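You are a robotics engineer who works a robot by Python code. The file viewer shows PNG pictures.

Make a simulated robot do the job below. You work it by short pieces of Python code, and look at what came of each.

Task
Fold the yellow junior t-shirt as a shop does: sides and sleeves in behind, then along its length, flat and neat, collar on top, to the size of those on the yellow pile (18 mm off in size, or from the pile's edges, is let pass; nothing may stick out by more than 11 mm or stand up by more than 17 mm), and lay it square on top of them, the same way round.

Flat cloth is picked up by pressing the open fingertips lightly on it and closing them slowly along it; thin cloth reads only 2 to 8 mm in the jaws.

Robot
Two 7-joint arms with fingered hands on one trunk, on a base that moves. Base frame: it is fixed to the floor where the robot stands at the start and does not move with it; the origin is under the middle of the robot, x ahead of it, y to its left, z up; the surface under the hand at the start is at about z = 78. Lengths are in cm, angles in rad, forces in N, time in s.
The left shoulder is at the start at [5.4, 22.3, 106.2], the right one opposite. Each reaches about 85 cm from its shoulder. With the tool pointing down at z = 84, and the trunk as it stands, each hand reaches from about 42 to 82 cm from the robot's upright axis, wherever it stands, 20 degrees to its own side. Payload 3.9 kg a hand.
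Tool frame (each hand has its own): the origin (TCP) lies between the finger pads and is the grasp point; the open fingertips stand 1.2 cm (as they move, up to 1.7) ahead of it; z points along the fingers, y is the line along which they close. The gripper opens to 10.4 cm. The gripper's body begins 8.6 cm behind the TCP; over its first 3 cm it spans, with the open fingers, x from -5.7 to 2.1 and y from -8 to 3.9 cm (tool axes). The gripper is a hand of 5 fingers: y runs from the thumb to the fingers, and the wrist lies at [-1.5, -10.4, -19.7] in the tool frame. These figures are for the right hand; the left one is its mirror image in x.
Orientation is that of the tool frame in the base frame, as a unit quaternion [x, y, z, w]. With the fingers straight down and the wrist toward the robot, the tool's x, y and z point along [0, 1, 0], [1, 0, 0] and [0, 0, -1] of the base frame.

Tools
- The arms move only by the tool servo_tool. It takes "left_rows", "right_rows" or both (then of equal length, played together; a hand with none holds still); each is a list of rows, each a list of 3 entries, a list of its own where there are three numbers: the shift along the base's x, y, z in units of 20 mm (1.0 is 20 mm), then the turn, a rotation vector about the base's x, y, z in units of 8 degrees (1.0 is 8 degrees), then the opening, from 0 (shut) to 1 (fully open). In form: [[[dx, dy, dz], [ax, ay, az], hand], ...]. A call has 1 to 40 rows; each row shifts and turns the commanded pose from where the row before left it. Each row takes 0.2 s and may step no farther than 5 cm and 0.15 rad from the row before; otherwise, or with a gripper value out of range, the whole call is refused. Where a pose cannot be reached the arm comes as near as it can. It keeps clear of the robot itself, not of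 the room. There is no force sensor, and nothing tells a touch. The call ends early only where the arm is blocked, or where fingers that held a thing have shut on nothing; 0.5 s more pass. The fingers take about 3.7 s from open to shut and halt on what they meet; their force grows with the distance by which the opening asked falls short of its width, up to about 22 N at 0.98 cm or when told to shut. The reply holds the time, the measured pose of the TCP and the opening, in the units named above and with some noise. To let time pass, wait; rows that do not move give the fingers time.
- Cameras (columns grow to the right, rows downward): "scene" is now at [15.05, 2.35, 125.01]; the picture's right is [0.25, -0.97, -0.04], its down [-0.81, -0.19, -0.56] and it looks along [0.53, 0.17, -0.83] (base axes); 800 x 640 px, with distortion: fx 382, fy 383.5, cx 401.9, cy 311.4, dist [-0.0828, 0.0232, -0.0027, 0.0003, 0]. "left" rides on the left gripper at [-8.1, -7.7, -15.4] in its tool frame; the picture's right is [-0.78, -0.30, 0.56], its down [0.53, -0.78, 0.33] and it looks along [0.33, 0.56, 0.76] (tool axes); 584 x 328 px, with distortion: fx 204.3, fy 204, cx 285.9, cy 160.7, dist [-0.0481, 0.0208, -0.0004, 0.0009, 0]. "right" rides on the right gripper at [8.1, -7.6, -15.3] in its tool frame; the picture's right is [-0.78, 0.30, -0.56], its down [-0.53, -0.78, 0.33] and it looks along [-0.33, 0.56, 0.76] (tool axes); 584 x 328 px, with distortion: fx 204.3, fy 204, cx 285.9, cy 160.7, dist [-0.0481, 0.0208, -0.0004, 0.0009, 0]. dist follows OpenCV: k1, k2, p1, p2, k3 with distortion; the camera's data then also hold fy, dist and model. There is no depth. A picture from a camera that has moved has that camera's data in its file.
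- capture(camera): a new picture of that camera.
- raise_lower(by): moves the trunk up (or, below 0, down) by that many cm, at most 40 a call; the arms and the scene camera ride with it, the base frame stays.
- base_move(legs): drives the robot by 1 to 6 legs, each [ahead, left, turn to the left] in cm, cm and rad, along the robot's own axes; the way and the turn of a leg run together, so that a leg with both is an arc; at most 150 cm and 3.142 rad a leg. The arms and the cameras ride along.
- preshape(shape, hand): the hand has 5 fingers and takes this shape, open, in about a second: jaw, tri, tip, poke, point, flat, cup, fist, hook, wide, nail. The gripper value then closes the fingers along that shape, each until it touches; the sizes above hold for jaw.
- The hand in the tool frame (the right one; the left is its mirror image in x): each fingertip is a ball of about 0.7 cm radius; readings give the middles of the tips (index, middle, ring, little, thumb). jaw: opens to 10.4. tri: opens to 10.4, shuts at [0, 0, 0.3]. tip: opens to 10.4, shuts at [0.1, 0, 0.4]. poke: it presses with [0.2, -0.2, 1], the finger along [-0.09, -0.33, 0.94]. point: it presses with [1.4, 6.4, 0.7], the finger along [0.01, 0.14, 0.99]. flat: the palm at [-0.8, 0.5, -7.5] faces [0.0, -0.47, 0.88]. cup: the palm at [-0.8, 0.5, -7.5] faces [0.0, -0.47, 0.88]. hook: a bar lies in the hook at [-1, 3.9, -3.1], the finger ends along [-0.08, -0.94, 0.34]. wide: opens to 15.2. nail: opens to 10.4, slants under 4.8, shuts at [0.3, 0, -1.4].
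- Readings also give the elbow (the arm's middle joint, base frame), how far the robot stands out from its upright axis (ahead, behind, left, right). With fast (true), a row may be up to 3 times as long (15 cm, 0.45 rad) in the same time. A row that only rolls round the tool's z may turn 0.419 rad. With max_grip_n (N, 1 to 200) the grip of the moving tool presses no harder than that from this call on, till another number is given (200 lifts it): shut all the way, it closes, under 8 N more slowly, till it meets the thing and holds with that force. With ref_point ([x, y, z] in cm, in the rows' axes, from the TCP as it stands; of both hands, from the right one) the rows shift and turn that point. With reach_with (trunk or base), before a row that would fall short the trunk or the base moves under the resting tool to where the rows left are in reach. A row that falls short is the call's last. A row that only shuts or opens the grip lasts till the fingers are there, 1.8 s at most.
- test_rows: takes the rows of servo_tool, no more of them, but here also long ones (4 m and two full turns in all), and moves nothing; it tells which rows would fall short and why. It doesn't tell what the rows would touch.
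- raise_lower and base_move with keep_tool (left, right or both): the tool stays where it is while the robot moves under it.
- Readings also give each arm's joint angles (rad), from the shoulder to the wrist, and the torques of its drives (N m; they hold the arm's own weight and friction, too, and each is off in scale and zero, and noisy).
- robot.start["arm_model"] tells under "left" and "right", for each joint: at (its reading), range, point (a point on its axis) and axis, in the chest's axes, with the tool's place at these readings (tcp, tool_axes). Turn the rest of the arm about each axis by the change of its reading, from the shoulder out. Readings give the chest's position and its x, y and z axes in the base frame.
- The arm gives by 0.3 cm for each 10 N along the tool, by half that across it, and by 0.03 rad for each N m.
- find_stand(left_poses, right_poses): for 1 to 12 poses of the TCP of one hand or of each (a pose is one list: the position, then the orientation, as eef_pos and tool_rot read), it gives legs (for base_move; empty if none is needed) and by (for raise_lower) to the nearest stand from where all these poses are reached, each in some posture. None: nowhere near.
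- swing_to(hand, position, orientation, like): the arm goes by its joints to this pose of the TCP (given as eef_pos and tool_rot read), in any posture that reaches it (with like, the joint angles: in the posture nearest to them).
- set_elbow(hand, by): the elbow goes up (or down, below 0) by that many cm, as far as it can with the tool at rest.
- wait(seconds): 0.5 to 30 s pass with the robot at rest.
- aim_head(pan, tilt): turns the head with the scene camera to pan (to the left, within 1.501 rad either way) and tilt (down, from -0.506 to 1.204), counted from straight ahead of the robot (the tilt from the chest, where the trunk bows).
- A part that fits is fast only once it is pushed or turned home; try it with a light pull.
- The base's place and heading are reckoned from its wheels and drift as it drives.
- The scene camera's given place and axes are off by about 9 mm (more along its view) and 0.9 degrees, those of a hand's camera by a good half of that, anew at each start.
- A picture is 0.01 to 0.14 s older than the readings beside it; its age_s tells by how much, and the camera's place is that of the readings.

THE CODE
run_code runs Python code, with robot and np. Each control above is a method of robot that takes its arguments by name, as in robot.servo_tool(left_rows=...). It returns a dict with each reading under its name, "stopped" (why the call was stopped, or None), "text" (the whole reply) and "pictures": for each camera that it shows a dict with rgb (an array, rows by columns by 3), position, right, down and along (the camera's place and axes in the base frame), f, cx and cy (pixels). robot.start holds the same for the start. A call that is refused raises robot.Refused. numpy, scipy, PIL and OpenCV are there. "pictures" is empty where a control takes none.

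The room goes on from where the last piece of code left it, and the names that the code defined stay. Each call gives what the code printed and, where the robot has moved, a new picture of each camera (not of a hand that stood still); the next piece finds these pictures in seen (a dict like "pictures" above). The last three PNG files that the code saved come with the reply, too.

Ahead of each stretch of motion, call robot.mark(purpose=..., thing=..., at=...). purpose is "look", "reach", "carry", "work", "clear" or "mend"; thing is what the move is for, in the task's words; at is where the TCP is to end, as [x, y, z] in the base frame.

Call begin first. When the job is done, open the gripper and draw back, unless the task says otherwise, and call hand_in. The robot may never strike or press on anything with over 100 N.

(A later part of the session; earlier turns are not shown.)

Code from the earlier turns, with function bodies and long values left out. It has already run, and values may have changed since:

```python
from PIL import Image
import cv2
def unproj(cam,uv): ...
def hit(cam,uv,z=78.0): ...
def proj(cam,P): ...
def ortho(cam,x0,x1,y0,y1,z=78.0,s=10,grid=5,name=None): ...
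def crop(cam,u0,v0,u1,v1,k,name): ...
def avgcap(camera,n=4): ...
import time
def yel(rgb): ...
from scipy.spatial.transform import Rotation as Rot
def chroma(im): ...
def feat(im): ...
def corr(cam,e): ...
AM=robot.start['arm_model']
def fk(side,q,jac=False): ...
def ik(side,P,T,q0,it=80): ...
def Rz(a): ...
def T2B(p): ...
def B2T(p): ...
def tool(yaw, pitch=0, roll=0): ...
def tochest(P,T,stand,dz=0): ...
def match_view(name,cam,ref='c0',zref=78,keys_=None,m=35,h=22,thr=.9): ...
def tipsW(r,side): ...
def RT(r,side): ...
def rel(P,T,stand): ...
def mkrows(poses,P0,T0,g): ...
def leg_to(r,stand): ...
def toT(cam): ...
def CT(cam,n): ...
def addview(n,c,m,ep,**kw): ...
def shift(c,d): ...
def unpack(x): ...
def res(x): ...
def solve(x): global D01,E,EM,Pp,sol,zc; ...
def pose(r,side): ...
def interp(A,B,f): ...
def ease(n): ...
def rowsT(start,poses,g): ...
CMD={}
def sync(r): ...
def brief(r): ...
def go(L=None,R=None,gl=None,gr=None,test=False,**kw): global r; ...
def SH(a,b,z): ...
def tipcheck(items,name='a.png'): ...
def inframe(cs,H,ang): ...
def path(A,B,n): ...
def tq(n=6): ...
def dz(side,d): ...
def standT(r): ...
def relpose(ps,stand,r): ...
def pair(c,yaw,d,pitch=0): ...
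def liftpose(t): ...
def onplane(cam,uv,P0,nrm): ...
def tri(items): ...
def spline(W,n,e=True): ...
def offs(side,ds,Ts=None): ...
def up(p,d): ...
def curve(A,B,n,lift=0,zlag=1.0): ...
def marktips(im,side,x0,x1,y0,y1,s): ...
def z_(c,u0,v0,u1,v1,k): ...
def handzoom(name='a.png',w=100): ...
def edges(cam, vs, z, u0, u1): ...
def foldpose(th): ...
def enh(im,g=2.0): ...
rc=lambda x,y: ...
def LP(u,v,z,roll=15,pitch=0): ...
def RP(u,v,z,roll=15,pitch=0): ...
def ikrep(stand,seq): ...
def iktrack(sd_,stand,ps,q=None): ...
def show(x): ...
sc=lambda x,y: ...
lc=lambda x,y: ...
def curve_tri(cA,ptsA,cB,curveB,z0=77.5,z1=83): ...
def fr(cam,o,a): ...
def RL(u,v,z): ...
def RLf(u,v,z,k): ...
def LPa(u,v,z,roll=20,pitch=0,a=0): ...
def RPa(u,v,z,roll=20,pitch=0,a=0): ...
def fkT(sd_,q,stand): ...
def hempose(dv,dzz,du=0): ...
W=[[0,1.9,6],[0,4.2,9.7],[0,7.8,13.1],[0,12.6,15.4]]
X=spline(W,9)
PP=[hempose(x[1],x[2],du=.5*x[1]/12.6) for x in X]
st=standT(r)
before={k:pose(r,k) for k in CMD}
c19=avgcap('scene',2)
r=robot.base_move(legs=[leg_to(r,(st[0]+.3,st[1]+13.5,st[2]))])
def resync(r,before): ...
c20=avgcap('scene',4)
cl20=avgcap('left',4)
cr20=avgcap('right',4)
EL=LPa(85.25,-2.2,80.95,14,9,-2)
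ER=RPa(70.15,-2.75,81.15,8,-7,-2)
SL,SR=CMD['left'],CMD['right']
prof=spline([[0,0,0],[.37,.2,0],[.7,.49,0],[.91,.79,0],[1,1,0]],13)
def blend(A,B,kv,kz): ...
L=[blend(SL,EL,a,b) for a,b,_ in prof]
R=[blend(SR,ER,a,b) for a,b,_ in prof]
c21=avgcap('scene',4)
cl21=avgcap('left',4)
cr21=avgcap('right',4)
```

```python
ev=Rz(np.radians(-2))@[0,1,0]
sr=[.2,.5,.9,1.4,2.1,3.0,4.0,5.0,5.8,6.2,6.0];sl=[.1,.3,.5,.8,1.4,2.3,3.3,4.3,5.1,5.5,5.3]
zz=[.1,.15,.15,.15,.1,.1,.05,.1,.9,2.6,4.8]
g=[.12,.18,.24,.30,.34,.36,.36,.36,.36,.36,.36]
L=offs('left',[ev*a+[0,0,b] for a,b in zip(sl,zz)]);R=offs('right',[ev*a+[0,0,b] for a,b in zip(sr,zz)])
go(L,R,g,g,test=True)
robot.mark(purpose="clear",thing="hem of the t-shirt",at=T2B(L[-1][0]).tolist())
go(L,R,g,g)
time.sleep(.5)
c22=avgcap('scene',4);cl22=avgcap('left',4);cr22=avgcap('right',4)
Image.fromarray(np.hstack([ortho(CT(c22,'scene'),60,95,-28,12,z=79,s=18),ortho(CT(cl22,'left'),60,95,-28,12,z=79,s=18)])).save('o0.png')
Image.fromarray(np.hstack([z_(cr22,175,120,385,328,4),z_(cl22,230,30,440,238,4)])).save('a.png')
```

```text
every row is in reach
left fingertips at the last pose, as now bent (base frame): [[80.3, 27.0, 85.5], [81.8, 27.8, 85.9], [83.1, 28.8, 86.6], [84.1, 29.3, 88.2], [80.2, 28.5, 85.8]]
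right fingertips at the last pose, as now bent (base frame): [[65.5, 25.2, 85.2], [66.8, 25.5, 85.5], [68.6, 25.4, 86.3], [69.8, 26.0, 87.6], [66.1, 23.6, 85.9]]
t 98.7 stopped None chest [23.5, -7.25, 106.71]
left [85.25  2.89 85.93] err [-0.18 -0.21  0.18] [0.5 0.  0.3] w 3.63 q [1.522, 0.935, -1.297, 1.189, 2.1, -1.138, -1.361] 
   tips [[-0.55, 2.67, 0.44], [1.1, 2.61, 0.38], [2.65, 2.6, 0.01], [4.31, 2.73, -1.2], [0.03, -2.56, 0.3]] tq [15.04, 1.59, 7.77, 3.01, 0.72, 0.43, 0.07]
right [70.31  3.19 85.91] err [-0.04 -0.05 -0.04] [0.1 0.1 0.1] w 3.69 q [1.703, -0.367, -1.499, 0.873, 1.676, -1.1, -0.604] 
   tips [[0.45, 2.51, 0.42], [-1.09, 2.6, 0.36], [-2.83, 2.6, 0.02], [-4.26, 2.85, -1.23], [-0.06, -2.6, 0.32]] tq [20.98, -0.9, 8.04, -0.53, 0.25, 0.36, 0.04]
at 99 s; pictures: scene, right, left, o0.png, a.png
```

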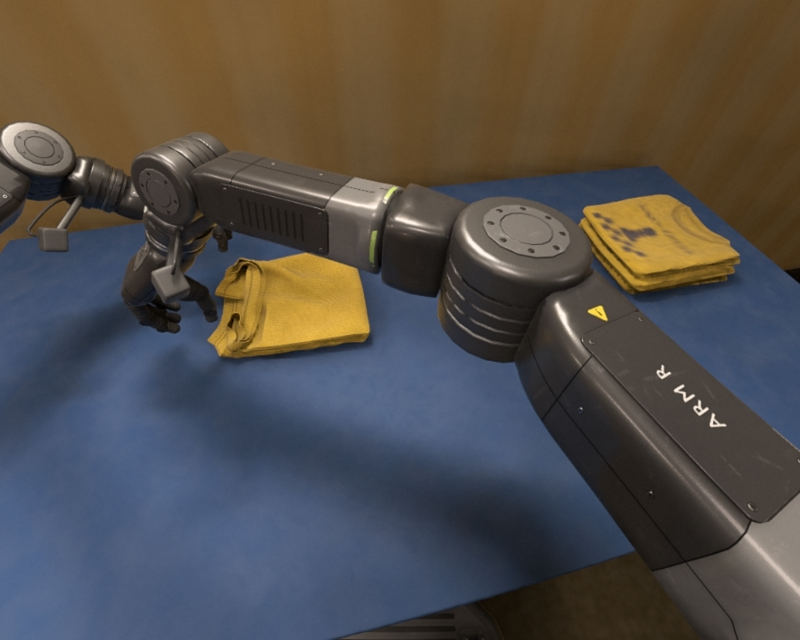

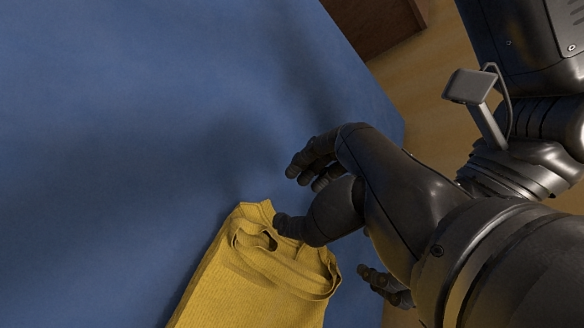

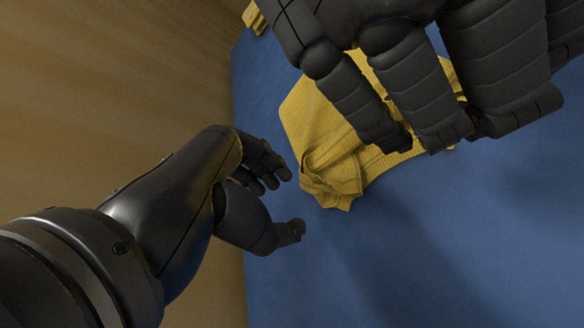

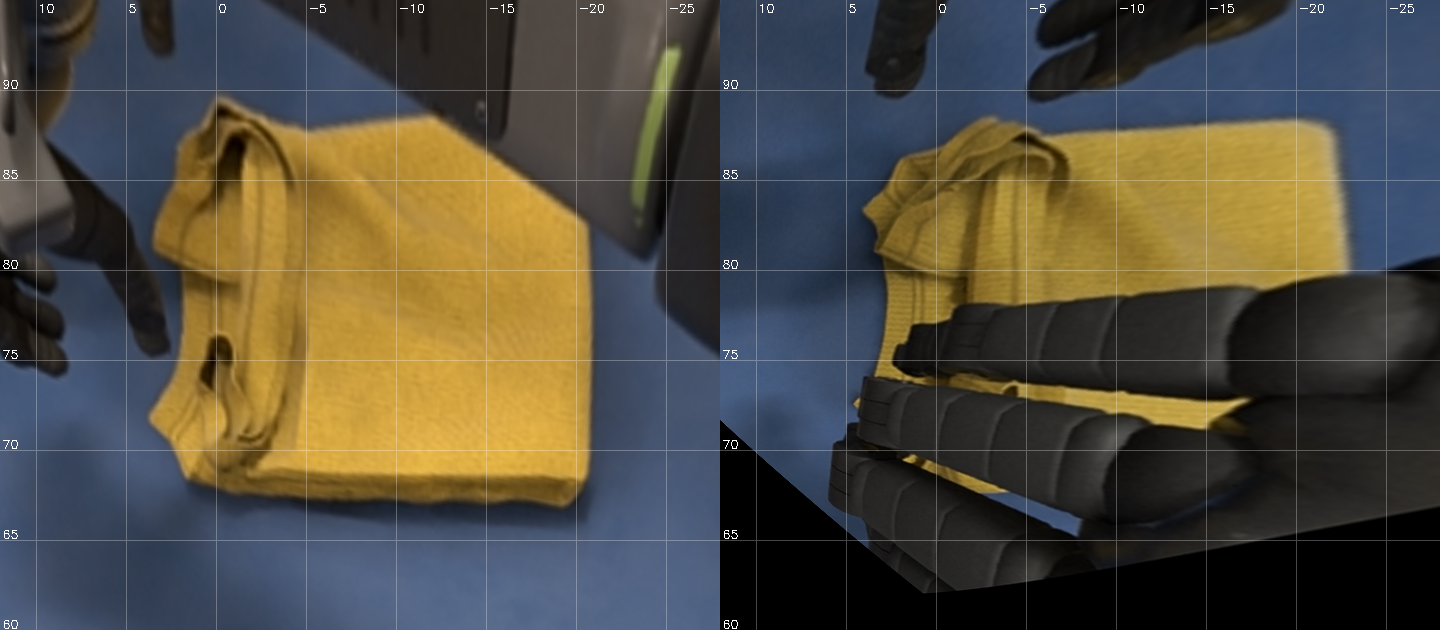

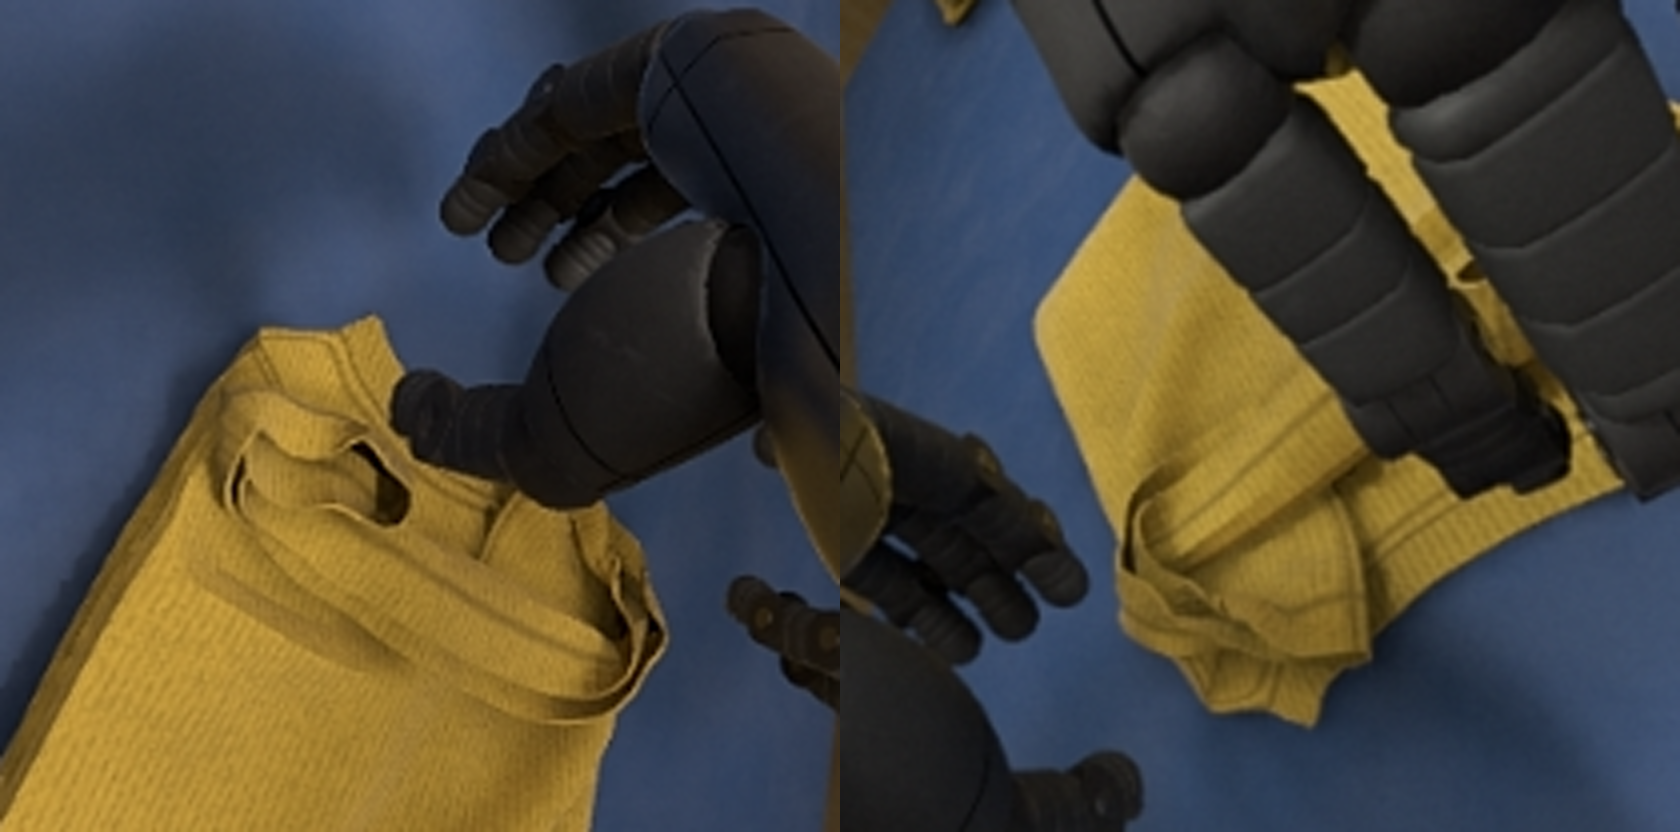

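```python
S,Lc,Rc=CT(c22,'scene'),CT(cl22,'left'),CT(cr22,'right')
def sweep(cams,u,v,hw=1.5,zs=np.arange(78,83,.1),s=12,sig=(0.7,5)):
    sc_=[]
    for z in zs:
        P=[]
        for c in cams:
            im=ortho(c,u-hw,u+hw,v-hw,v+hw,z=z,s=s,grid=0)[...,0].astype('f4')
            im=cv2.GaussianBlur(im,(0,0),sig[0])-cv2.GaussianBlur(im,(0,0),sig[1]);P.append((im-im.mean())/(im.std()+1e-6))
        sc_.append((P[0]*P[1]).mean())
    i=int(np.argmax(sc_));return round(float(zs[i]),1),round(float(sc_[i]),2)
for u,v in [(81,-8),(83,-8),(81,-11),(83,-14),(81,-17),(81,-3.5),(83,-3.5)]:
    print(u,v,sweep([Lc,Rc],u,v),sweep([S,Rc],u,v,hw=2,sig=(2,10)),sweep([S,Lc],u,v,hw=2,sig=(2,10)))
Image.fromarray(np.vstack([np.hstack([enh(ortho(c,64,92,-12,6,z=z,s=18,grid=2),1.5) for c in (S,Lc,Rc)]) for z in (80,81.2)])).save('o0.png')
print(S['position'],Lc['position'],Rc['position'])
```

```text
81 -8 (79.0, 0.2) (81.5, 0.03) (81.0, 0.76)
83 -8 (81.5, 0.21) (81.7, 0.32) (81.1, 0.82)
81 -11 (78.2, 0.21) (79.7, 0.03) (81.0, 0.66)
83 -14 (78.0, 0.0) (78.0, 0.0) (79.7, 0.62)
81 -17 (78.0, 0.0) (78.0, 0.0) (81.0, 0.29)
81 -3.5 (80.3, 0.81) (81.2, 0.98) (80.5, 0.86)
83 -3.5 (80.3, 0.81) (81.4, 0.87) (80.6, 0.66)
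[ 33.516 -17.368 125.436] [73.601 13.093 97.846] [ 59.381  -3.3   101.349]
at 99 s; pictures: o0.png
```

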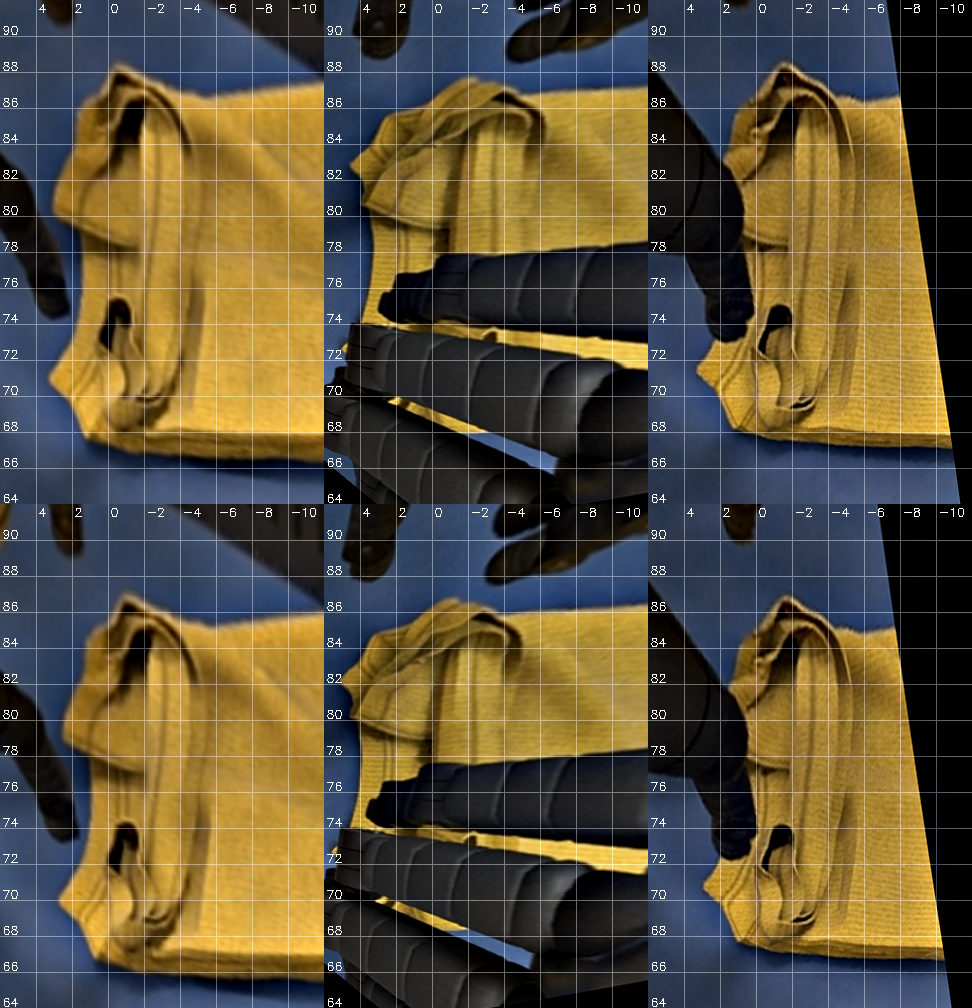

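```python
def thumbpose(pt,sep,pitch,roll=6,a=-2):
    T=tool(90+a,pitch,-roll);tip=np.array([0,-sep/2,.3]);return (np.array(pt,float)+[0,0,.8]-T@tip,T)
def sep2g(s_): return float(np.clip((s_-1.5)/10.37,0,1))
pin=np.array([77.0,-9.0,79.1])
s0=3.0
P0=thumbpose(pin,s0,11)
appr=curve(CMD['right'],up(P0,2.6),7,zlag=1.8)+path(up(P0,2.6),P0,4)
ga=list(np.maximum(sep2g(s0),np.linspace(.32,0.05,11)))
seps=np.linspace(s0,11.3,19)[1:]
sw=[thumbpose(pin,s_,np.degrees(np.arcsin((np.interp(s_,[3,6,8.5,11.3],[.42,.5,.35,.15])+.14)/s_))) for s_ in seps]
out=[up(sw[-1],[0,.1,z]) for z in (.8,2.3)]+[up(sw[-1],[-1,-1,4.5]),up(sw[-1],[-3,-3,6.5])]
R=appr+sw+out;gr=ga+[sep2g(s_) for s_ in seps]+[sep2g(11.3)]*4
Lend=up(CMD['left'],[.5,3,3])
L=path(CMD['left'],Lend,6)+[Lend]*(len(R)-6)
go(L,R,.36,gr,test=True);print(len(R),P0[0],sw[-1][0])
```

```text
every row is in reach
left fingertips at the last pose, as now bent (base frame): [[80.3, 28.7, 88.8], [81.8, 29.2, 89.2], [83.2, 29.7, 90.0], [84.4, 30.1, 91.5], [79.4, 33.9, 88.2]]
right fingertips at the last pose, as now bent (base frame): [[71.4, 18.4, 86.4], [73.0, 19.0, 86.6], [74.6, 19.4, 87.2], [75.9, 19.9, 88.5], [73.4, 13.7, 86.5]]
33 [77.018 -7.584 80.479] [77.166 -3.362 80.343]
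at 99 s; pictures: scene
```

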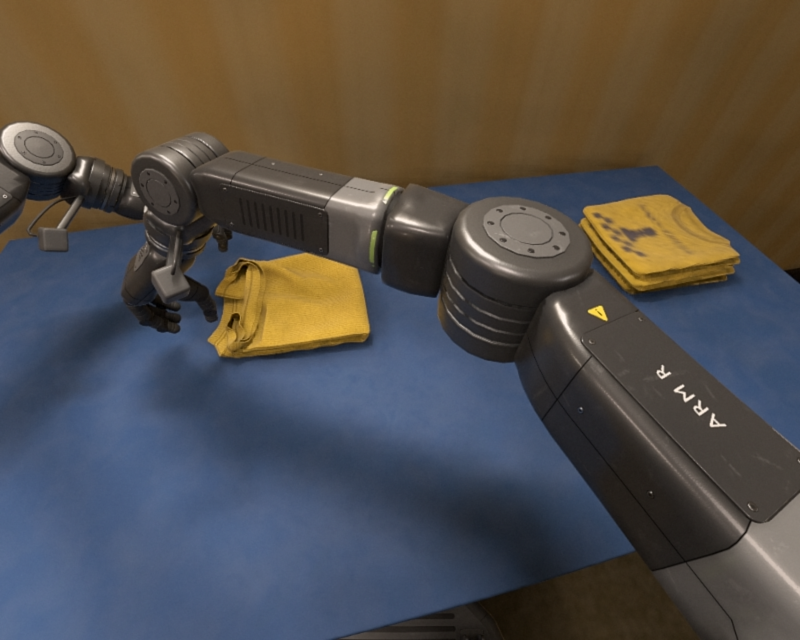

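```python
robot.mark(purpose="mend",thing="turned-back hem of the t-shirt",at=T2B(P0[0]).tolist())
go(L[:11],R[:11],.36,gr[:11])
time.sleep(.5)
handzoom();
```

```text
t 101.6 stopped None chest [23.51, -7.29, 106.77]
left [85.82  5.9  88.89] err [-0.12 -0.2   0.14] [0.5 0.  0.3] w 3.63 q [1.571, 0.955, -1.272, 1.119, 2.117, -1.239, -1.395] 
   tips [[-0.55, 2.67, 0.44], [1.1, 2.61, 0.38], [2.65, 2.6, 0.01], [4.31, 2.73, -1.2], [0.03, -2.56, 0.3]] tq [14.63, 1.35, 7.52, 3.07, 0.7, 0.51, 0.08]
right [76.96 -7.67 80.44] err [-0.06 -0.08 -0.04] [-0.2  0.1  0.1] w 1.31 q [1.506, -0.065, -1.428, 0.848, 1.96, -0.962, -1.096] 
   tips [[0.62, 1.48, 0.41], [-1.1, 1.43, 0.41], [-2.79, 1.53, 0.06], [-4.34, 1.68, -1.19], [0.02, -1.44, 0.37]] tq [24.25, -1.89, 7.63, 1.23, 0.56, 0.19, 0.1]
at 102 s; pictures: scene, right, left, a.png
```

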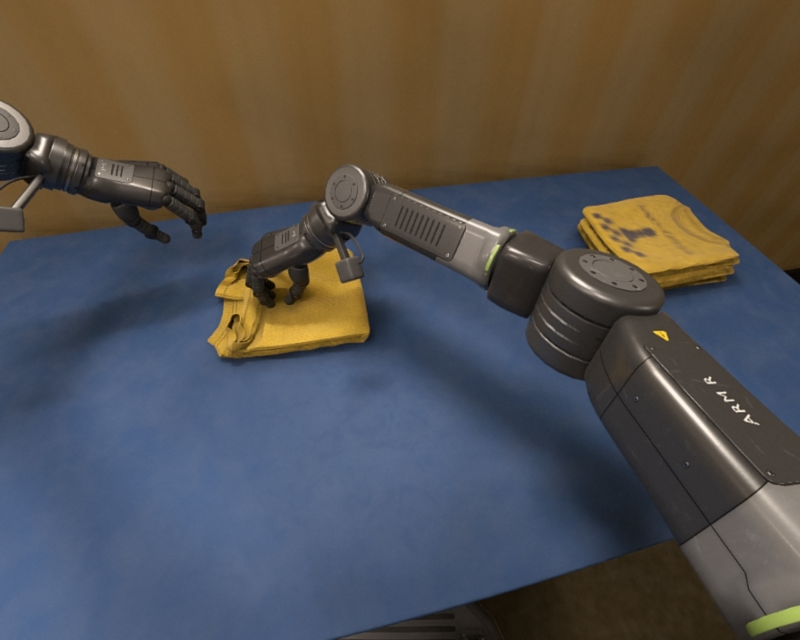

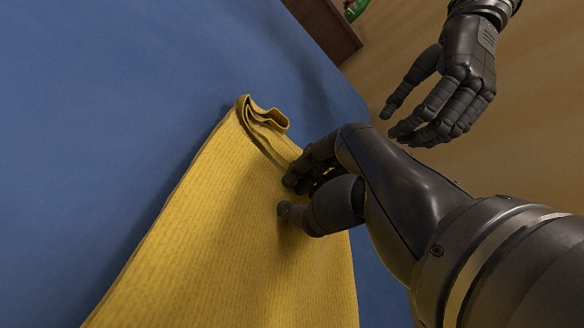

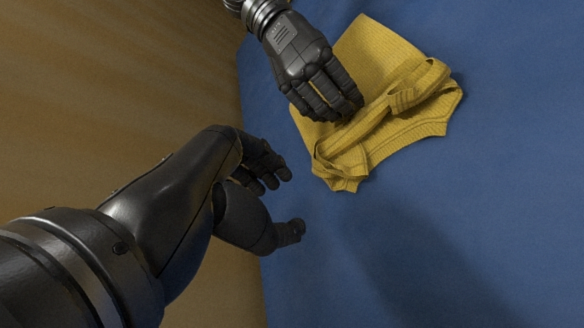

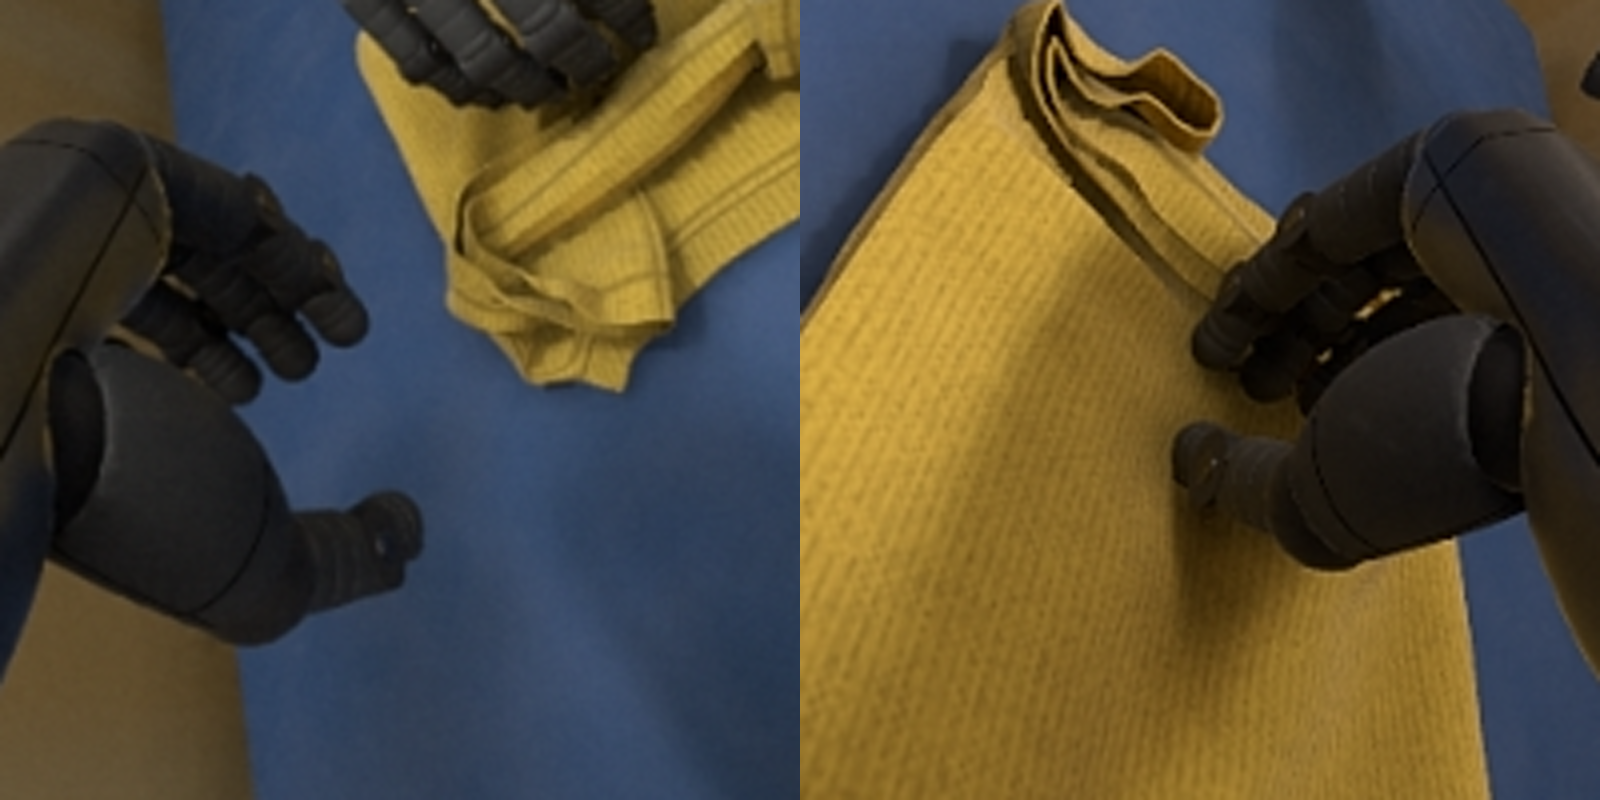

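```python
R=[up(P0,-.2)]+[up(p,-.2) for p in sw]+out
gr=[sep2g(s0)]+[sep2g(s_) for s_ in seps]+[sep2g(11.3)]*4
go(None,R,None,gr)
time.sleep(1)
c23=avgcap('scene',4);cl23=avgcap('left',4);cr23=avgcap('right',4)
Image.fromarray(np.hstack([ortho(CT(c23,'scene'),60,95,-28,12,z=79,s=18),ortho(CT(cl23,'left'),60,95,-28,12,z=79,s=18)])).save('o0.png')
Image.fromarray(np.hstack([z_(cr23,150,120,360,328,4),z_(cl23,270,0,480,208,4)])).save('a.png')
```

```text
t 106.8 stopped None chest [23.48, -7.31, 106.82]
left [85.82  5.89 88.87] err [-0.11 -0.2   0.12] [0.5 0.1 0.3] w 3.63 q [1.569, 0.953, -1.272, 1.115, 2.119, -1.239, -1.396] 
   tips [[-0.55, 2.67, 0.44], [1.1, 2.61, 0.38], [2.65, 2.6, 0.01], [4.31, 2.73, -1.2], [0.03, -2.56, 0.3]] tq [14.33, 2.23, 7.55, 3.03, 0.73, 0.45, 0.05]
right [74.15 -6.47 86.83] err [-0.02 -0.1  -0.01] [-0.2  0.1 -0. ] w 9.75 q [1.695, -0.079, -1.508, 1.0, 1.892, -1.038, -0.805] 
   tips [[0.59, 5.53, 0.4], [-1.14, 5.57, 0.47], [-2.8, 5.6, 0.11], [-4.24, 5.19, -1.61], [0.0, -5.71, 0.16]] tq [23.67, -0.58, 8.96, -0.31, 0.52, 0.39, 0.06]
at 107 s; pictures: scene, right, o0.png, a.png
```

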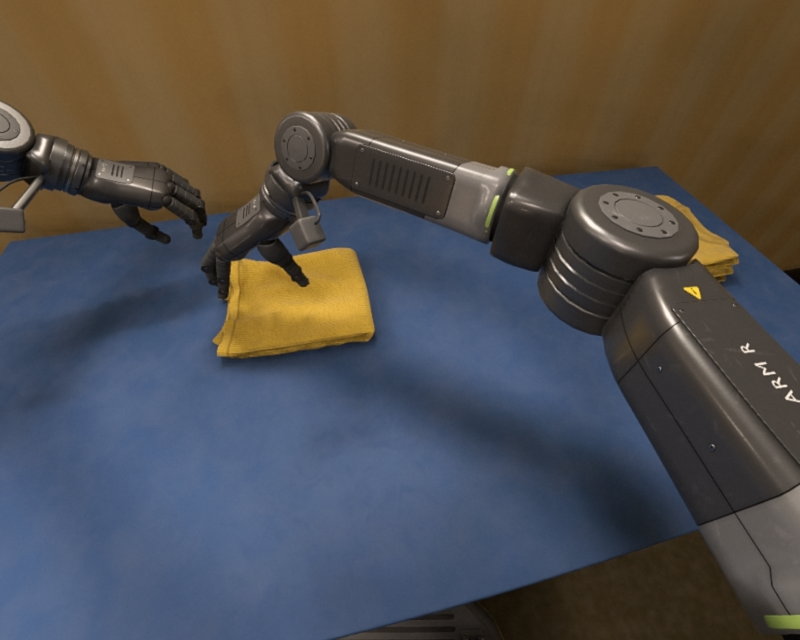

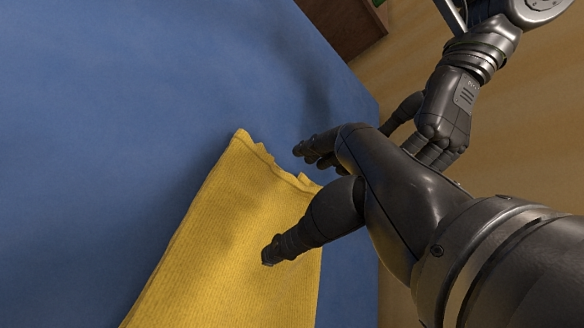

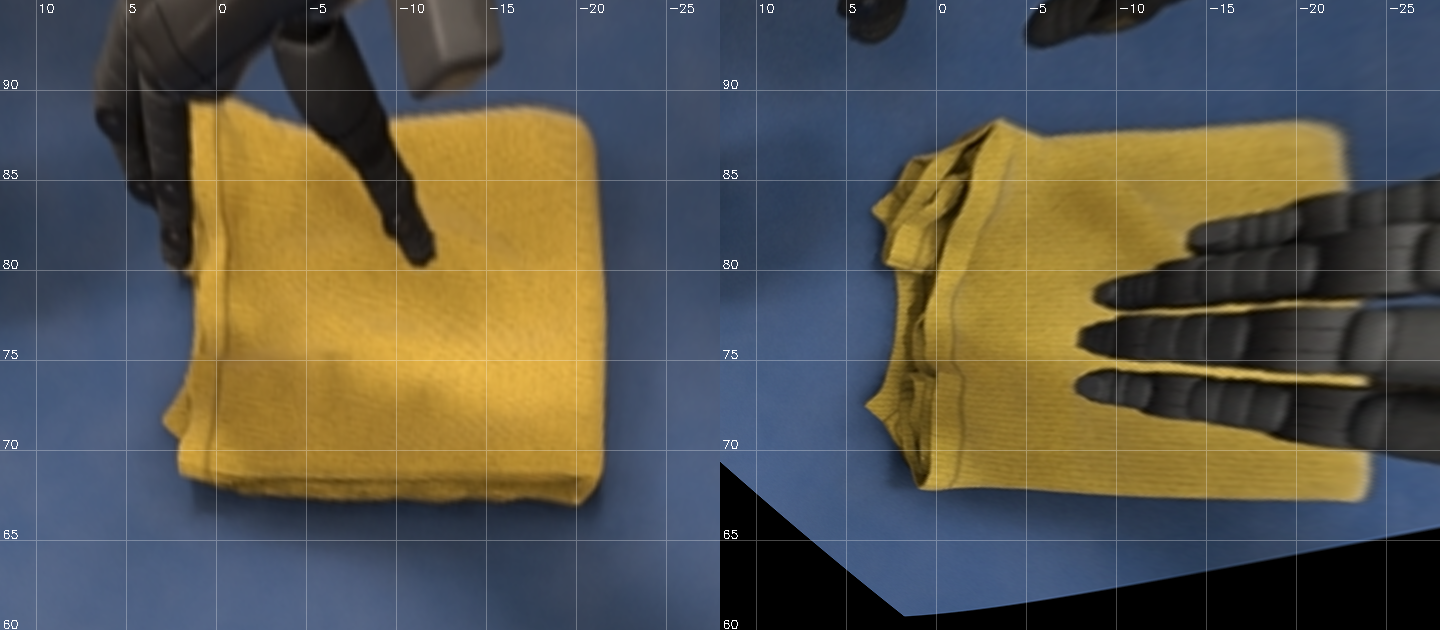

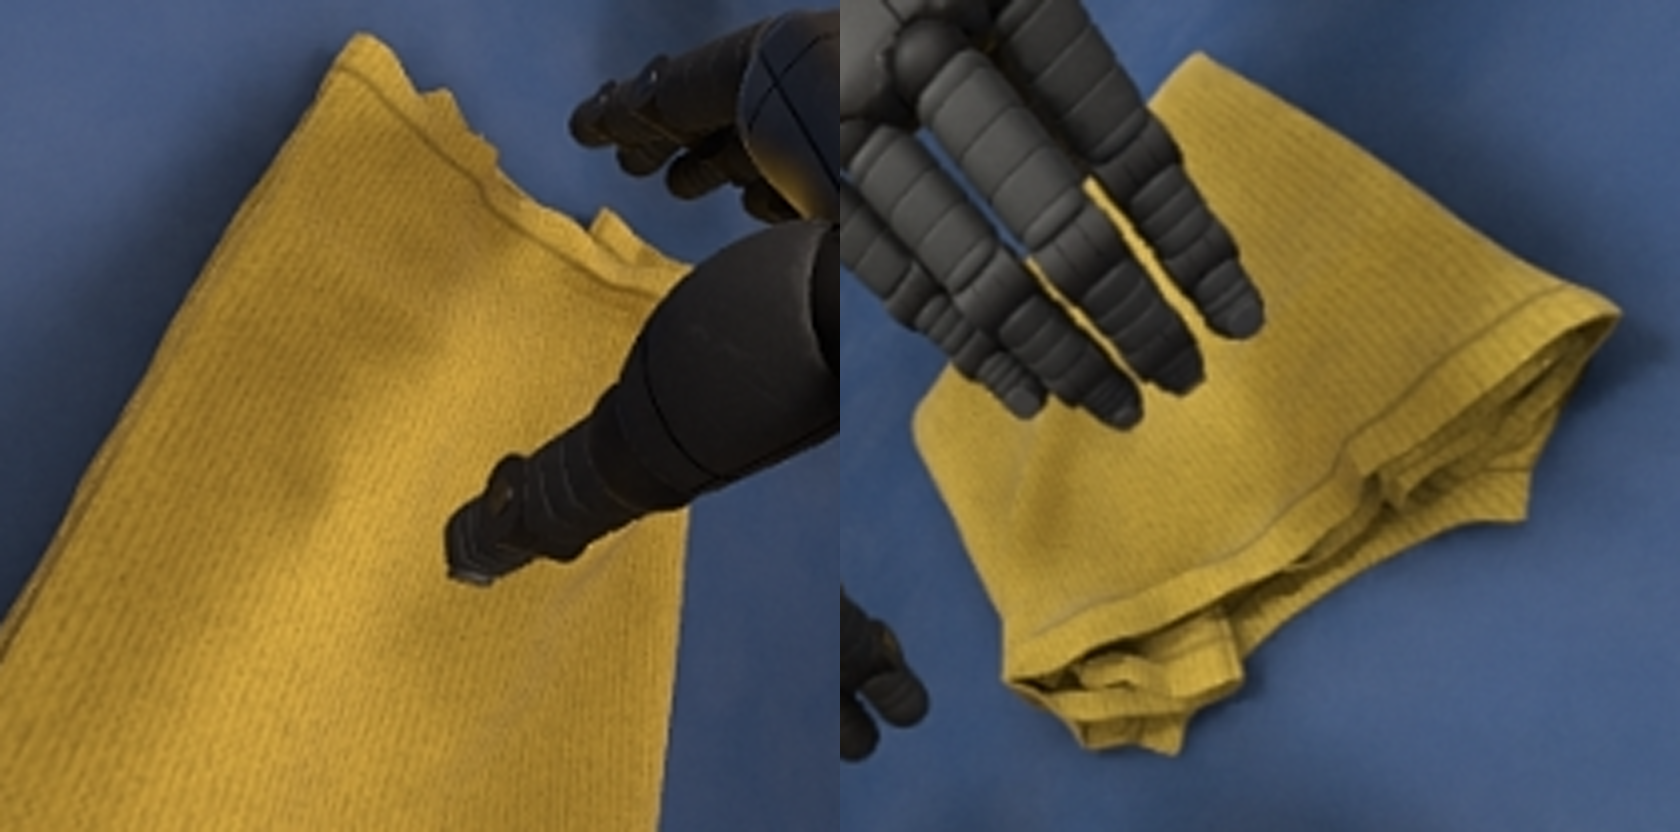

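```python
def hands(c,yaw,pitch,d=14.6,rl=8,rr_=22):
    e=Rz(np.radians(yaw))@[0,1,0];c=np.array(c,float)
    return (c+e*d/2,tool(yaw,pitch,-rl)),(c-e*d/2,tool(yaw,pitch,rr_))
def hands(c,yaw,pitch,d=14.6,rl=8,rr_=22):
    # roll about each tool's own closing axis, wrists outward
    e=Rz(np.radians(yaw))@[0,1,0];c=np.array(c,float);T=tool(yaw,pitch)
    ry=lambda a:Rot.from_rotvec([0,np.radians(a),0]).as_matrix()
    return (c+e*d/2,T@ry(-rl)),(c-e*d/2,T@ry(rr_))
l_,r_=hands([0,0,0],0,0)
print('wrists',l_[0]+l_[1]@[1.5,-10.4,-19.7],r_[0]+r_[1]@[-1.5,-10.4,-19.7],'cams',l_[0]+l_[1]@[-8.1,-7.7,-15.4],r_[0]+r_[1]@[8.1,-7.6,-15.3])
qo=np.array([1.8,.5,-1.7,1.4,-1.9,1.3,-1.2]);qfl=np.array([1.8,.5,-1.7,1.4,1.2,-1.3,1.9])
seq=[([77.8,-62,108],-15),([77.8,-73,98],-28),([77.8,-86,85.5],-48),([77.8,-91,86],-48)]
for stand in [(17,-60,-40),(17,-70,-40),(17,-62,-50),(17,-72,-50),(17,-66,-32)]:
    HH=[hands(c,-90,p) for c,p in seq];print(stand)
    a=iktrack('left',stand,[h[0] for h in HH],[1.8,.5,-1.5,1.2,1.6,-1.4,-.5]);print('   L',show(a))
    a=iktrack('right',stand,[h[1] for h in HH],qo);print('   Ro',show(a),a[1])
    a=iktrack('right',stand,[h[1] for h in HH],qfl);print('   Rf',show(a),a[1])
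```

```text
wrists [-10.4    11.527  19.3  ] [-10.4   -16.071  17.704] cams [-7.7    1.422 16.377] [-7.6   -5.521 17.22 ]
(17, -60, -40)
   L [(0.0, 59.9, 6.0, 0.18), (0.0, 62.0, 6.0, 0.27), (9.7, 63.1, 6.0, 0.28), (13.3, 63.1, 6.0, 0.29)]
   Ro [(28.7, 60.9, 2.0, 0.03), (0.0, 57.2, 2.0, 0.06), (0.0, 56.5, 2.0, 0.41), (0.0, 57.8, 2.0, 0.46)] [ 1.746  0.055 -1.641  0.957 -1.421  1.199 -1.125]
   Rf [(28.7, 60.9, 2.0, 0.03), (0.0, 57.2, 2.0, 0.06), (0.0, 56.5, 2.0, 0.42), (0.0, 57.8, 2.0, 0.46)] [ 1.707  0.056 -1.56   0.957  1.641 -1.241  2.021]
(17, -70, -40)
   L [(0.0, 58.9, 6.0, 0.11), (0.0, 58.4, 6.0, 0.29), (2.9, 63.1, 6.0, 0.26), (6.1, 63.1, 6.0, 0.26)]
   Ro [(43.6, 61.4, 2.0, 0.03), (16.7, 58.5, 2.0, 0.03), (0.0, 55.3, 2.0, 0.28), (0.0, 55.7, 2.0, 0.36)] [ 1.753 -0.046 -1.641  1.108 -1.511  1.18  -0.855]
   Rf [(43.6, 61.4, 2.0, 0.03), (16.7, 58.5, 2.0, 0.03), (0.0, 55.3, 2.0, 0.28), (0.0, 55.7, 2.0, 0.36)] [ 1.708 -0.045 -1.567  1.108  1.557 -1.228  2.288]
(17, -62, -50)
   L [(0.0, 57.3, 6.0, 0.12), (0.0, 57.9, 6.0, 0.29), (4.8, 62.5, 6.0, 0.3), (8.3, 62.5, 6.0, 0.31)]
   Ro [(40.5, 60.9, 2.0, 0.03), (19.1, 59.2, 2.0, 0.03), (0.0, 59.9, 2.0, 0.1), (0.0, 61.1, 2.0, 0.12)] [ 1.714 -0.283 -1.579  0.641 -1.432  1.249 -1.28 ]
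   Rf [(40.5, 60.9, 2.0, 0.03), (19.1, 59.2, 2.0, 0.03), (0.0, 59.9, 2.0, 0.1), (0.0, 61.1, 2.0, 0.12)] [ 1.694 -0.283 -1.523  0.641  1.648 -1.271  1.864]
(17, -72, -50)
   L [(2.7, 57.2, 6.0, 0.03), (0.0, 55.0, 6.0, 0.23), (0.0, 61.0, 6.0, 0.29), (2.6, 63.1, 6.0, 0.23)]
   Ro [(52.3, 61.2, 2.0, 0.03), (32.3, 58.8, 2.0, 0.03), (4.1, 58.6, 2.0, 0.03), (0.0, 59.1, 2.0, 0.05)] [ 1.705 -0.347 -1.563  0.849 -1.545  1.233 -0.993]
   Rf [(52.4, 61.2, 2.0, 0.03), (32.3, 58.8, 2.0, 0.03), (4.1, 58.6, 2.0, 0.03), (0.0, 59.1, 2.0, 0.05)] [ 1.683 -0.348 -1.523  0.849  1.55  -1.256  2.149]
(17, -66, -32)
   L [(0.0, 61.3, 6.0, 0.14), (0.0, 62.4, 6.0, 0.24), (8.9, 63.1, 6.0, 0.28), (12.3, 63.1, 2.0, 0.28)]
   Ro [(30.1, 61.3, 2.0, 0.03), (0.0, 56.0, 2.0, 0.1), (0.0, 52.6, 2.0, 0.55), (0.0, 53.2, 2.0, 0.62)] [ 1.774  0.223 -1.673  1.265 -1.503  1.159 -0.829]
   Rf [(30.1, 61.3, 2.0, 0.03), (0.0, 56.0, 2.0, 0.1), (0.0, 52.5, 2.0, 0.55), (0.0, 53.2, 2.0, 0.63)] [ 1.707  0.227 -1.564  1.265  1.547 -1.229  2.314]
at 107 s; pictures: none, as the robot has not moved
```

```python
RLh,RRh=-12,40
l_,r_=hands([0,0,0],0,0,rl=RLh,rr_=RRh)
print('wrists',l_[0]+l_[1]@[1.5,-10.4,-19.7],r_[0]+r_[1]@[-1.5,-10.4,-19.7],'cams',l_[0]+l_[1]@[-8.1,-7.7,-15.4],r_[0]+r_[1]@[8.1,-7.6,-15.3])
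seq=[([77.8,-62,107],-22),([77.8,-73,98],-32),([77.8,-86,85.5],-45),([77.8,-90.5,86],-45)]
for stand in [(18,-60,-33),(18,-66,-33),(18,-72,-33),(18,-66,-40),(18,-72,-25),(18,-58,-42)]:
    HH=[hands(c,-90,p,rl=RLh,rr_=RRh) for c,p in seq];print(stand)
    a=iktrack('left',stand,[h[0] for h in HH],[1.8,.5,-1.5,1.2,1.6,-1.4,-.5]);print('   L',show(a),a[1])
    a=iktrack('right',stand,[h[1] for h in HH],qfl);print('   Rf',show(a),a[1])
print('pick-up')
for stand in [(-14,-25,0),(-12,-25,0),(-8,-10,-25),(-5,0,-35)]:
    HH=[hands(c,0,p,rl=RLh,rr_=RRh) for c,p in [([27,-25,78.5],60),([31.5,-25,78.5],60),([40,-25,92],25),([46,-25,104],0)]];print(stand)
    a=iktrack('left',stand,[h[0] for h in HH],[1.0,.8,-1.3,1.8,1.0,-1.0,1]);print('   L',show(a),a[1])
    a=iktrack('right',stand,[h[1] for h in HH],[1.0,.8,-1.3,1.8,1.0,-1.0,1]);print('   Rf',show(a),a[1])
    for sd_,h in zip(('left','right'),HH[1]):
        q=ik(sd_,*tochest(*h,stand),[1.0,.8,-1.3,1.8,1.0,-1.0,1],200)[0];print('     ',q,'elbow',fkT(sd_,q,stand)[2][3].round(0))
```

```text
wrists [-10.4     4.671  19.581] [-10.4   -21.112  14.127] cams [-7.7   -3.825 13.379] [ -7.6   -10.93   16.927]
(18, -60, -33)
   L [(0.0, 55.5, 6.0, 0.36), (0.0, 58.7, 6.0, 0.44), (5.9, 62.7, 2.0, 0.36), (9.3, 62.7, 2.0, 0.32)] [ 1.767 -0.083 -1.725  0.365  1.53  -1.525 -0.692]
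   Rf [(4.3, 55.3, 2.0, 0.03), (0.0, 48.6, 7.0, 0.15), (0.0, 47.3, 6.0, 0.45), (0.0, 48.2, 6.0, 0.47)] [ 1.178  0.224 -0.853  1.534  0.759 -1.537  2.378]
(18, -66, -33)
   L [(0.0, 54.2, 6.0, 0.33), (0.0, 55.8, 6.0, 0.45), (1.1, 63.1, 2.0, 0.29), (4.3, 63.1, 2.0, 0.24)] [ 1.74  -0.165 -1.613  0.065  1.405 -1.539 -0.905]
   Rf [(17.7, 57.1, 2.0, 0.03), (0.0, 50.2, 7.0, 0.08), (0.0, 46.8, 6.0, 0.36), (0.0, 47.1, 6.0, 0.37)] [ 1.113  0.086 -0.826  1.586  0.619 -1.632  2.436]
(18, -72, -33)
   L [(0.0, 53.4, 6.0, 0.29), (0.0, 53.4, 6.0, 0.43), (0.0, 60.4, 6.0, 0.47), (0.1, 63.1, 2.0, 0.33)] [ 1.735 -0.067 -1.49   0.127  1.284 -1.56  -0.94 ]
   Rf [(29.7, 58.3, 2.0, 0.03), (2.5, 52.3, 7.0, 0.03), (0.0, 47.0, 2.0, 0.28), (0.0, 46.8, 6.0, 0.32)] [ 1.079 -0.039 -0.857  1.602  0.516 -1.689  2.508]
(18, -66, -40)
   L [(0.0, 52.2, 6.0, 0.27), (0.0, 53.3, 6.0, 0.42), (0.0, 61.4, 6.0, 0.45), (1.4, 63.1, 2.0, 0.36)] [ 1.741 -0.039 -1.617  0.065  1.409 -1.555 -0.907]
   Rf [(25.4, 57.4, 2.0, 0.03), (0.0, 52.2, 2.0, 0.05), (0.0, 49.4, 2.0, 0.33), (0.0, 49.8, 2.0, 0.4)] [ 1.219 -0.004 -0.974  1.454  0.713 -1.523  2.446]
(18, -72, -25)
   L [(0.0, 55.8, 6.0, 0.34), (0.0, 56.3, 6.0, 0.46), (1.1, 63.1, 2.0, 0.21), (3.4, 63.1, 2.0, 0.16)] [ 1.739 -0.238 -1.565  0.065  1.356 -1.531 -0.97 ]
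   Rf [(20.2, 58.1, 7.0, 0.03), (0.1, 50.1, 7.0, 0.03), (0.0, 44.1, 6.0, 0.21), (0.0, 43.7, 6.0, 0.21)] [ 0.974  0.042 -0.706  1.741  0.427 -1.795  2.483]
(18, -58, -42)
   L [(0.0, 53.4, 6.0, 0.32), (0.0, 56.4, 6.0, 0.43), (3.2, 63.1, 2.0, 0.36), (6.7, 63.1, 2.0, 0.32)] [ 1.743 -0.086 -1.697  0.065  1.495 -1.539 -0.83 ]
   Rf [(12.8, 56.2, 2.0, 0.03), (0.0, 51.2, 2.0, 0.2), (0.0, 51.2, 2.0, 0.46), (0.0, 52.2, 2.0, 0.51)] [ 1.344  0.111 -1.067  1.32   0.92  -1.365  2.33 ]
pick-up
(-14, -25, 0)
   L [(0.0, 35.0, 6.0, 0.61), (0.0, 37.0, 6.0, 0.71), (0.0, 35.9, 6.0, 0.25), (6.0, 50.9, 6.0, 0.03)] [ 1.424 -0.201 -0.317  1.392 -0.15  -1.977  0.174]
   Rf [(0.0, 35.0, 2.0, 0.56), (0.0, 37.6, 2.0, 0.6), (0.0, 34.1, 6.0, 1.28), (0.0, 46.1, 6.0, 0.93)] [ 1.702  0.705 -1.161  1.631  1.382 -1.075  1.178]
      [ 0.292  0.348 -1.074  2.018 -1.36  -1.292  1.299] elbow [-4.  7. 75.]
      [-0.106  0.198 -0.189  1.995 -1.118  0.308  1.646] elbow [-15. -53.  75.]
(-12, -25, 0)
   L [(0.0, 34.3, 6.0, 0.61), (0.0, 36.1, 6.0, 0.72), (0.0, 34.1, 6.0, 0.23), (6.7, 49.2, 6.0, 0.03)] [ 1.357 -0.359 -0.15   1.483 -0.444 -1.977 -0.026]
   Rf [(0.0, 34.0, 2.0, 0.55), (0.0, 36.4, 2.0, 0.59), (0.0, 32.1, 6.0, 1.23), (0.0, 44.2, 6.0, 0.87)] [ 1.638  0.72  -1.069  1.719  1.332 -1.139  1.222]
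      [ 0.23   0.348 -1.074  2.055 -1.412 -1.29   1.288] elbow [-4.  7. 75.]
      [-0.175  0.176 -0.167  2.042 -1.132  0.335  1.633] elbow [-16. -53.  75.]
(-8, -10, -25)
   L [(0.0, 39.2, 2.0, 0.4), (0.0, 39.3, 2.0, 0.41), (0.0, 32.7, 2.0, 0.09), (15.4, 44.2, 2.0, 0.03)] [ 1.295 -0.371  0.063  1.719 -1.108 -1.977 -0.22 ]
   Rf [(0.0, 39.7, 2.0, 1.18), (0.0, 42.4, 2.0, 1.1), (0.0, 40.3, 3.0, 0.78), (0.0, 51.8, 3.0, 0.03)] [ 2.481  0.224 -2.535  1.346  0.293  0.593  2.888]
      [ 0.016  0.024 -0.929  1.928 -1.78  -1.476  1.221] elbow [ 3.  9. 74.]
      [ 0.414  0.731 -0.831  1.798  0.111  0.415  0.917] elbow [-15. -55.  82.]
(-5, 0, -35)
   L [(0.0, 45.3, 2.0, 0.19), (0.0, 44.8, 2.0, 0.22), (0.1, 37.2, 2.0, 0.03), (17.9, 45.8, 2.0, 0.03)] [ 1.307 -0.371  0.045  1.649 -1.232 -1.977 -0.08 ]
   Rf [(0.0, 45.2, 3.0, 1.0), (0.0, 47.7, 3.0, 1.01), (0.0, 46.1, 3.0, 0.51), (0.0, 56.5, 7.0, 0.11)] [ 2.291  0.223 -2.358  1.052  0.086  0.854  2.89 ]
      [ 0.119 -0.167 -0.931  1.693 -1.855 -1.65   1.217] elbow [ 8. 10. 74.]
      [ 1.054  0.836 -1.581  1.558  0.638  0.774  0.739] elbow [-12. -51.  92.]
at 107 s; pictures: none, as the robot has not moved
```

```python
def track(sd_,stand,ps,q,sub=4):
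    rg=np.array(AM[sd_]['range']);q=np.array(q);out=[];prev=None
    for p in ps:
        for k in ([1] if prev is None else np.arange(1,sub+1)/sub):
            pp=p if prev is None else interp(prev,p,k)
            q,ep,er,pt=ik(sd_,*tochest(*pp,stand),q,80 if prev is None else 25)
        prev=p;out.append((q.round(2).tolist(),round(ep+30*er,1),fkT(sd_,q,stand)[2][3].round(0).tolist()))
    return out
for stand in [(-17,-25,0),(-15,-33,15)]:
    hd=stand[2];cc=np.array([stand[0],stand[1],107])+Rz(np.radians(hd))@[60,0,0]
    HH=[hands(c,y,p,rl=RLh,rr_=RRh) for c,y,p in [(cc,hd-57,-20),([46,-25,104],-10,0),([39,-25,91],0,25),([31.5,-25,78.5],0,50),([27,-25,78.5],0,50)]];print(stand)
    for sd_,i,q in (('left',0,[1.9,.5,-1.5,1.2,1.6,-1.5,-.3]),('right',1,[1.6,.3,-1.2,1.4,1.2,-1.4,2.3])):
        for o in track(sd_,stand,[h[i] for h in HH],q): print('  ',sd_,o)
```

```text
(-17, -25, 0)
   left ([2.1, -0.26, -1.4, 0.06, 1.57, -1.59, -0.78], np.float64(2.4), [17.0, -13.0, 118.0])
   left ([2.94, -0.37, -1.42, 0.06, 1.54, -1.97, -2.97], np.float64(143.7), [-2.0, -17.0, 134.0])
   left ([2.94, -0.37, -1.04, 0.06, 1.89, -1.81, -2.97], np.float64(149.6), [-2.0, -16.0, 135.0])
   left ([2.14, -0.37, -1.64, 0.06, 1.35, -0.9, -2.97], np.float64(143.2), [15.0, -17.0, 118.0])
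   left ([2.94, -0.37, -0.99, 0.06, 1.96, -1.98, -2.97], np.float64(157.3), [-3.0, -16.0, 135.0])
   right ([2.12, 0.49, -1.48, 1.83, 1.32, -1.61, 2.66], np.float64(0.0), [15.0, -61.0, 118.0])
   right ([1.91, 0.71, -1.47, 1.65, 1.32, -0.96, 1.47], np.float64(0.0), [14.0, -67.0, 111.0])
   right ([1.4, 0.92, -1.4, 2.05, 0.34, -0.62, 1.76], np.float64(0.0), [8.0, -72.0, 100.0])
   right ([0.21, 0.64, -0.63, 2.01, -1.05, -0.21, 2.01], np.float64(0.0), [-9.0, -66.0, 79.0])
   right ([-0.0, 0.58, -0.5, 2.13, -0.94, -0.15, 1.77], np.float64(0.0), [-15.0, -65.0, 78.0])
(-15, -33, 15)
   left ([2.1, -0.26, -1.4, 0.06, 1.57, -1.59, -0.78], np.float64(2.4), [15.0, -13.0, 118.0])
   left ([2.94, -0.37, -1.33, 0.06, 1.63, -1.62, -2.97], np.float64(144.5), [-3.0, -21.0, 134.0])
   left ([2.56, -0.37, -1.76, 0.06, 1.21, -1.48, -2.97], np.float64(145.6), [7.0, -18.0, 128.0])
   left ([2.94, -0.37, -0.81, 0.06, 2.13, -1.98, -2.97], np.float64(164.0), [-4.0, -21.0, 135.0])
   left ([2.69, -0.37, -1.77, 0.06, 1.17, -1.42, -2.97], np.float64(162.1), [4.0, -19.0, 131.0])
   right ([2.12, 0.49, -1.48, 1.83, 1.32, -1.61, 2.66], np.float64(0.0), [26.0, -60.0, 118.0])
   right ([1.95, 0.92, -1.47, 1.92, 1.15, -1.13, 1.8], np.float64(0.0), [22.0, -72.0, 111.0])
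   right ([1.3, 1.07, -1.35, 2.29, 0.14, -0.94, 1.97], np.float64(0.0), [18.0, -76.0, 99.0])
   right ([0.41, 0.9, -1.13, 2.17, -1.17, -0.89, 2.23], np.float64(0.0), [8.0, -75.0, 85.0])
   right ([0.21, 0.86, -1.04, 2.25, -1.27, -0.89, 2.15], np.float64(0.0), [4.0, -76.0, 84.0])
at 107 s; pictures: none, as the robot has not moved
```

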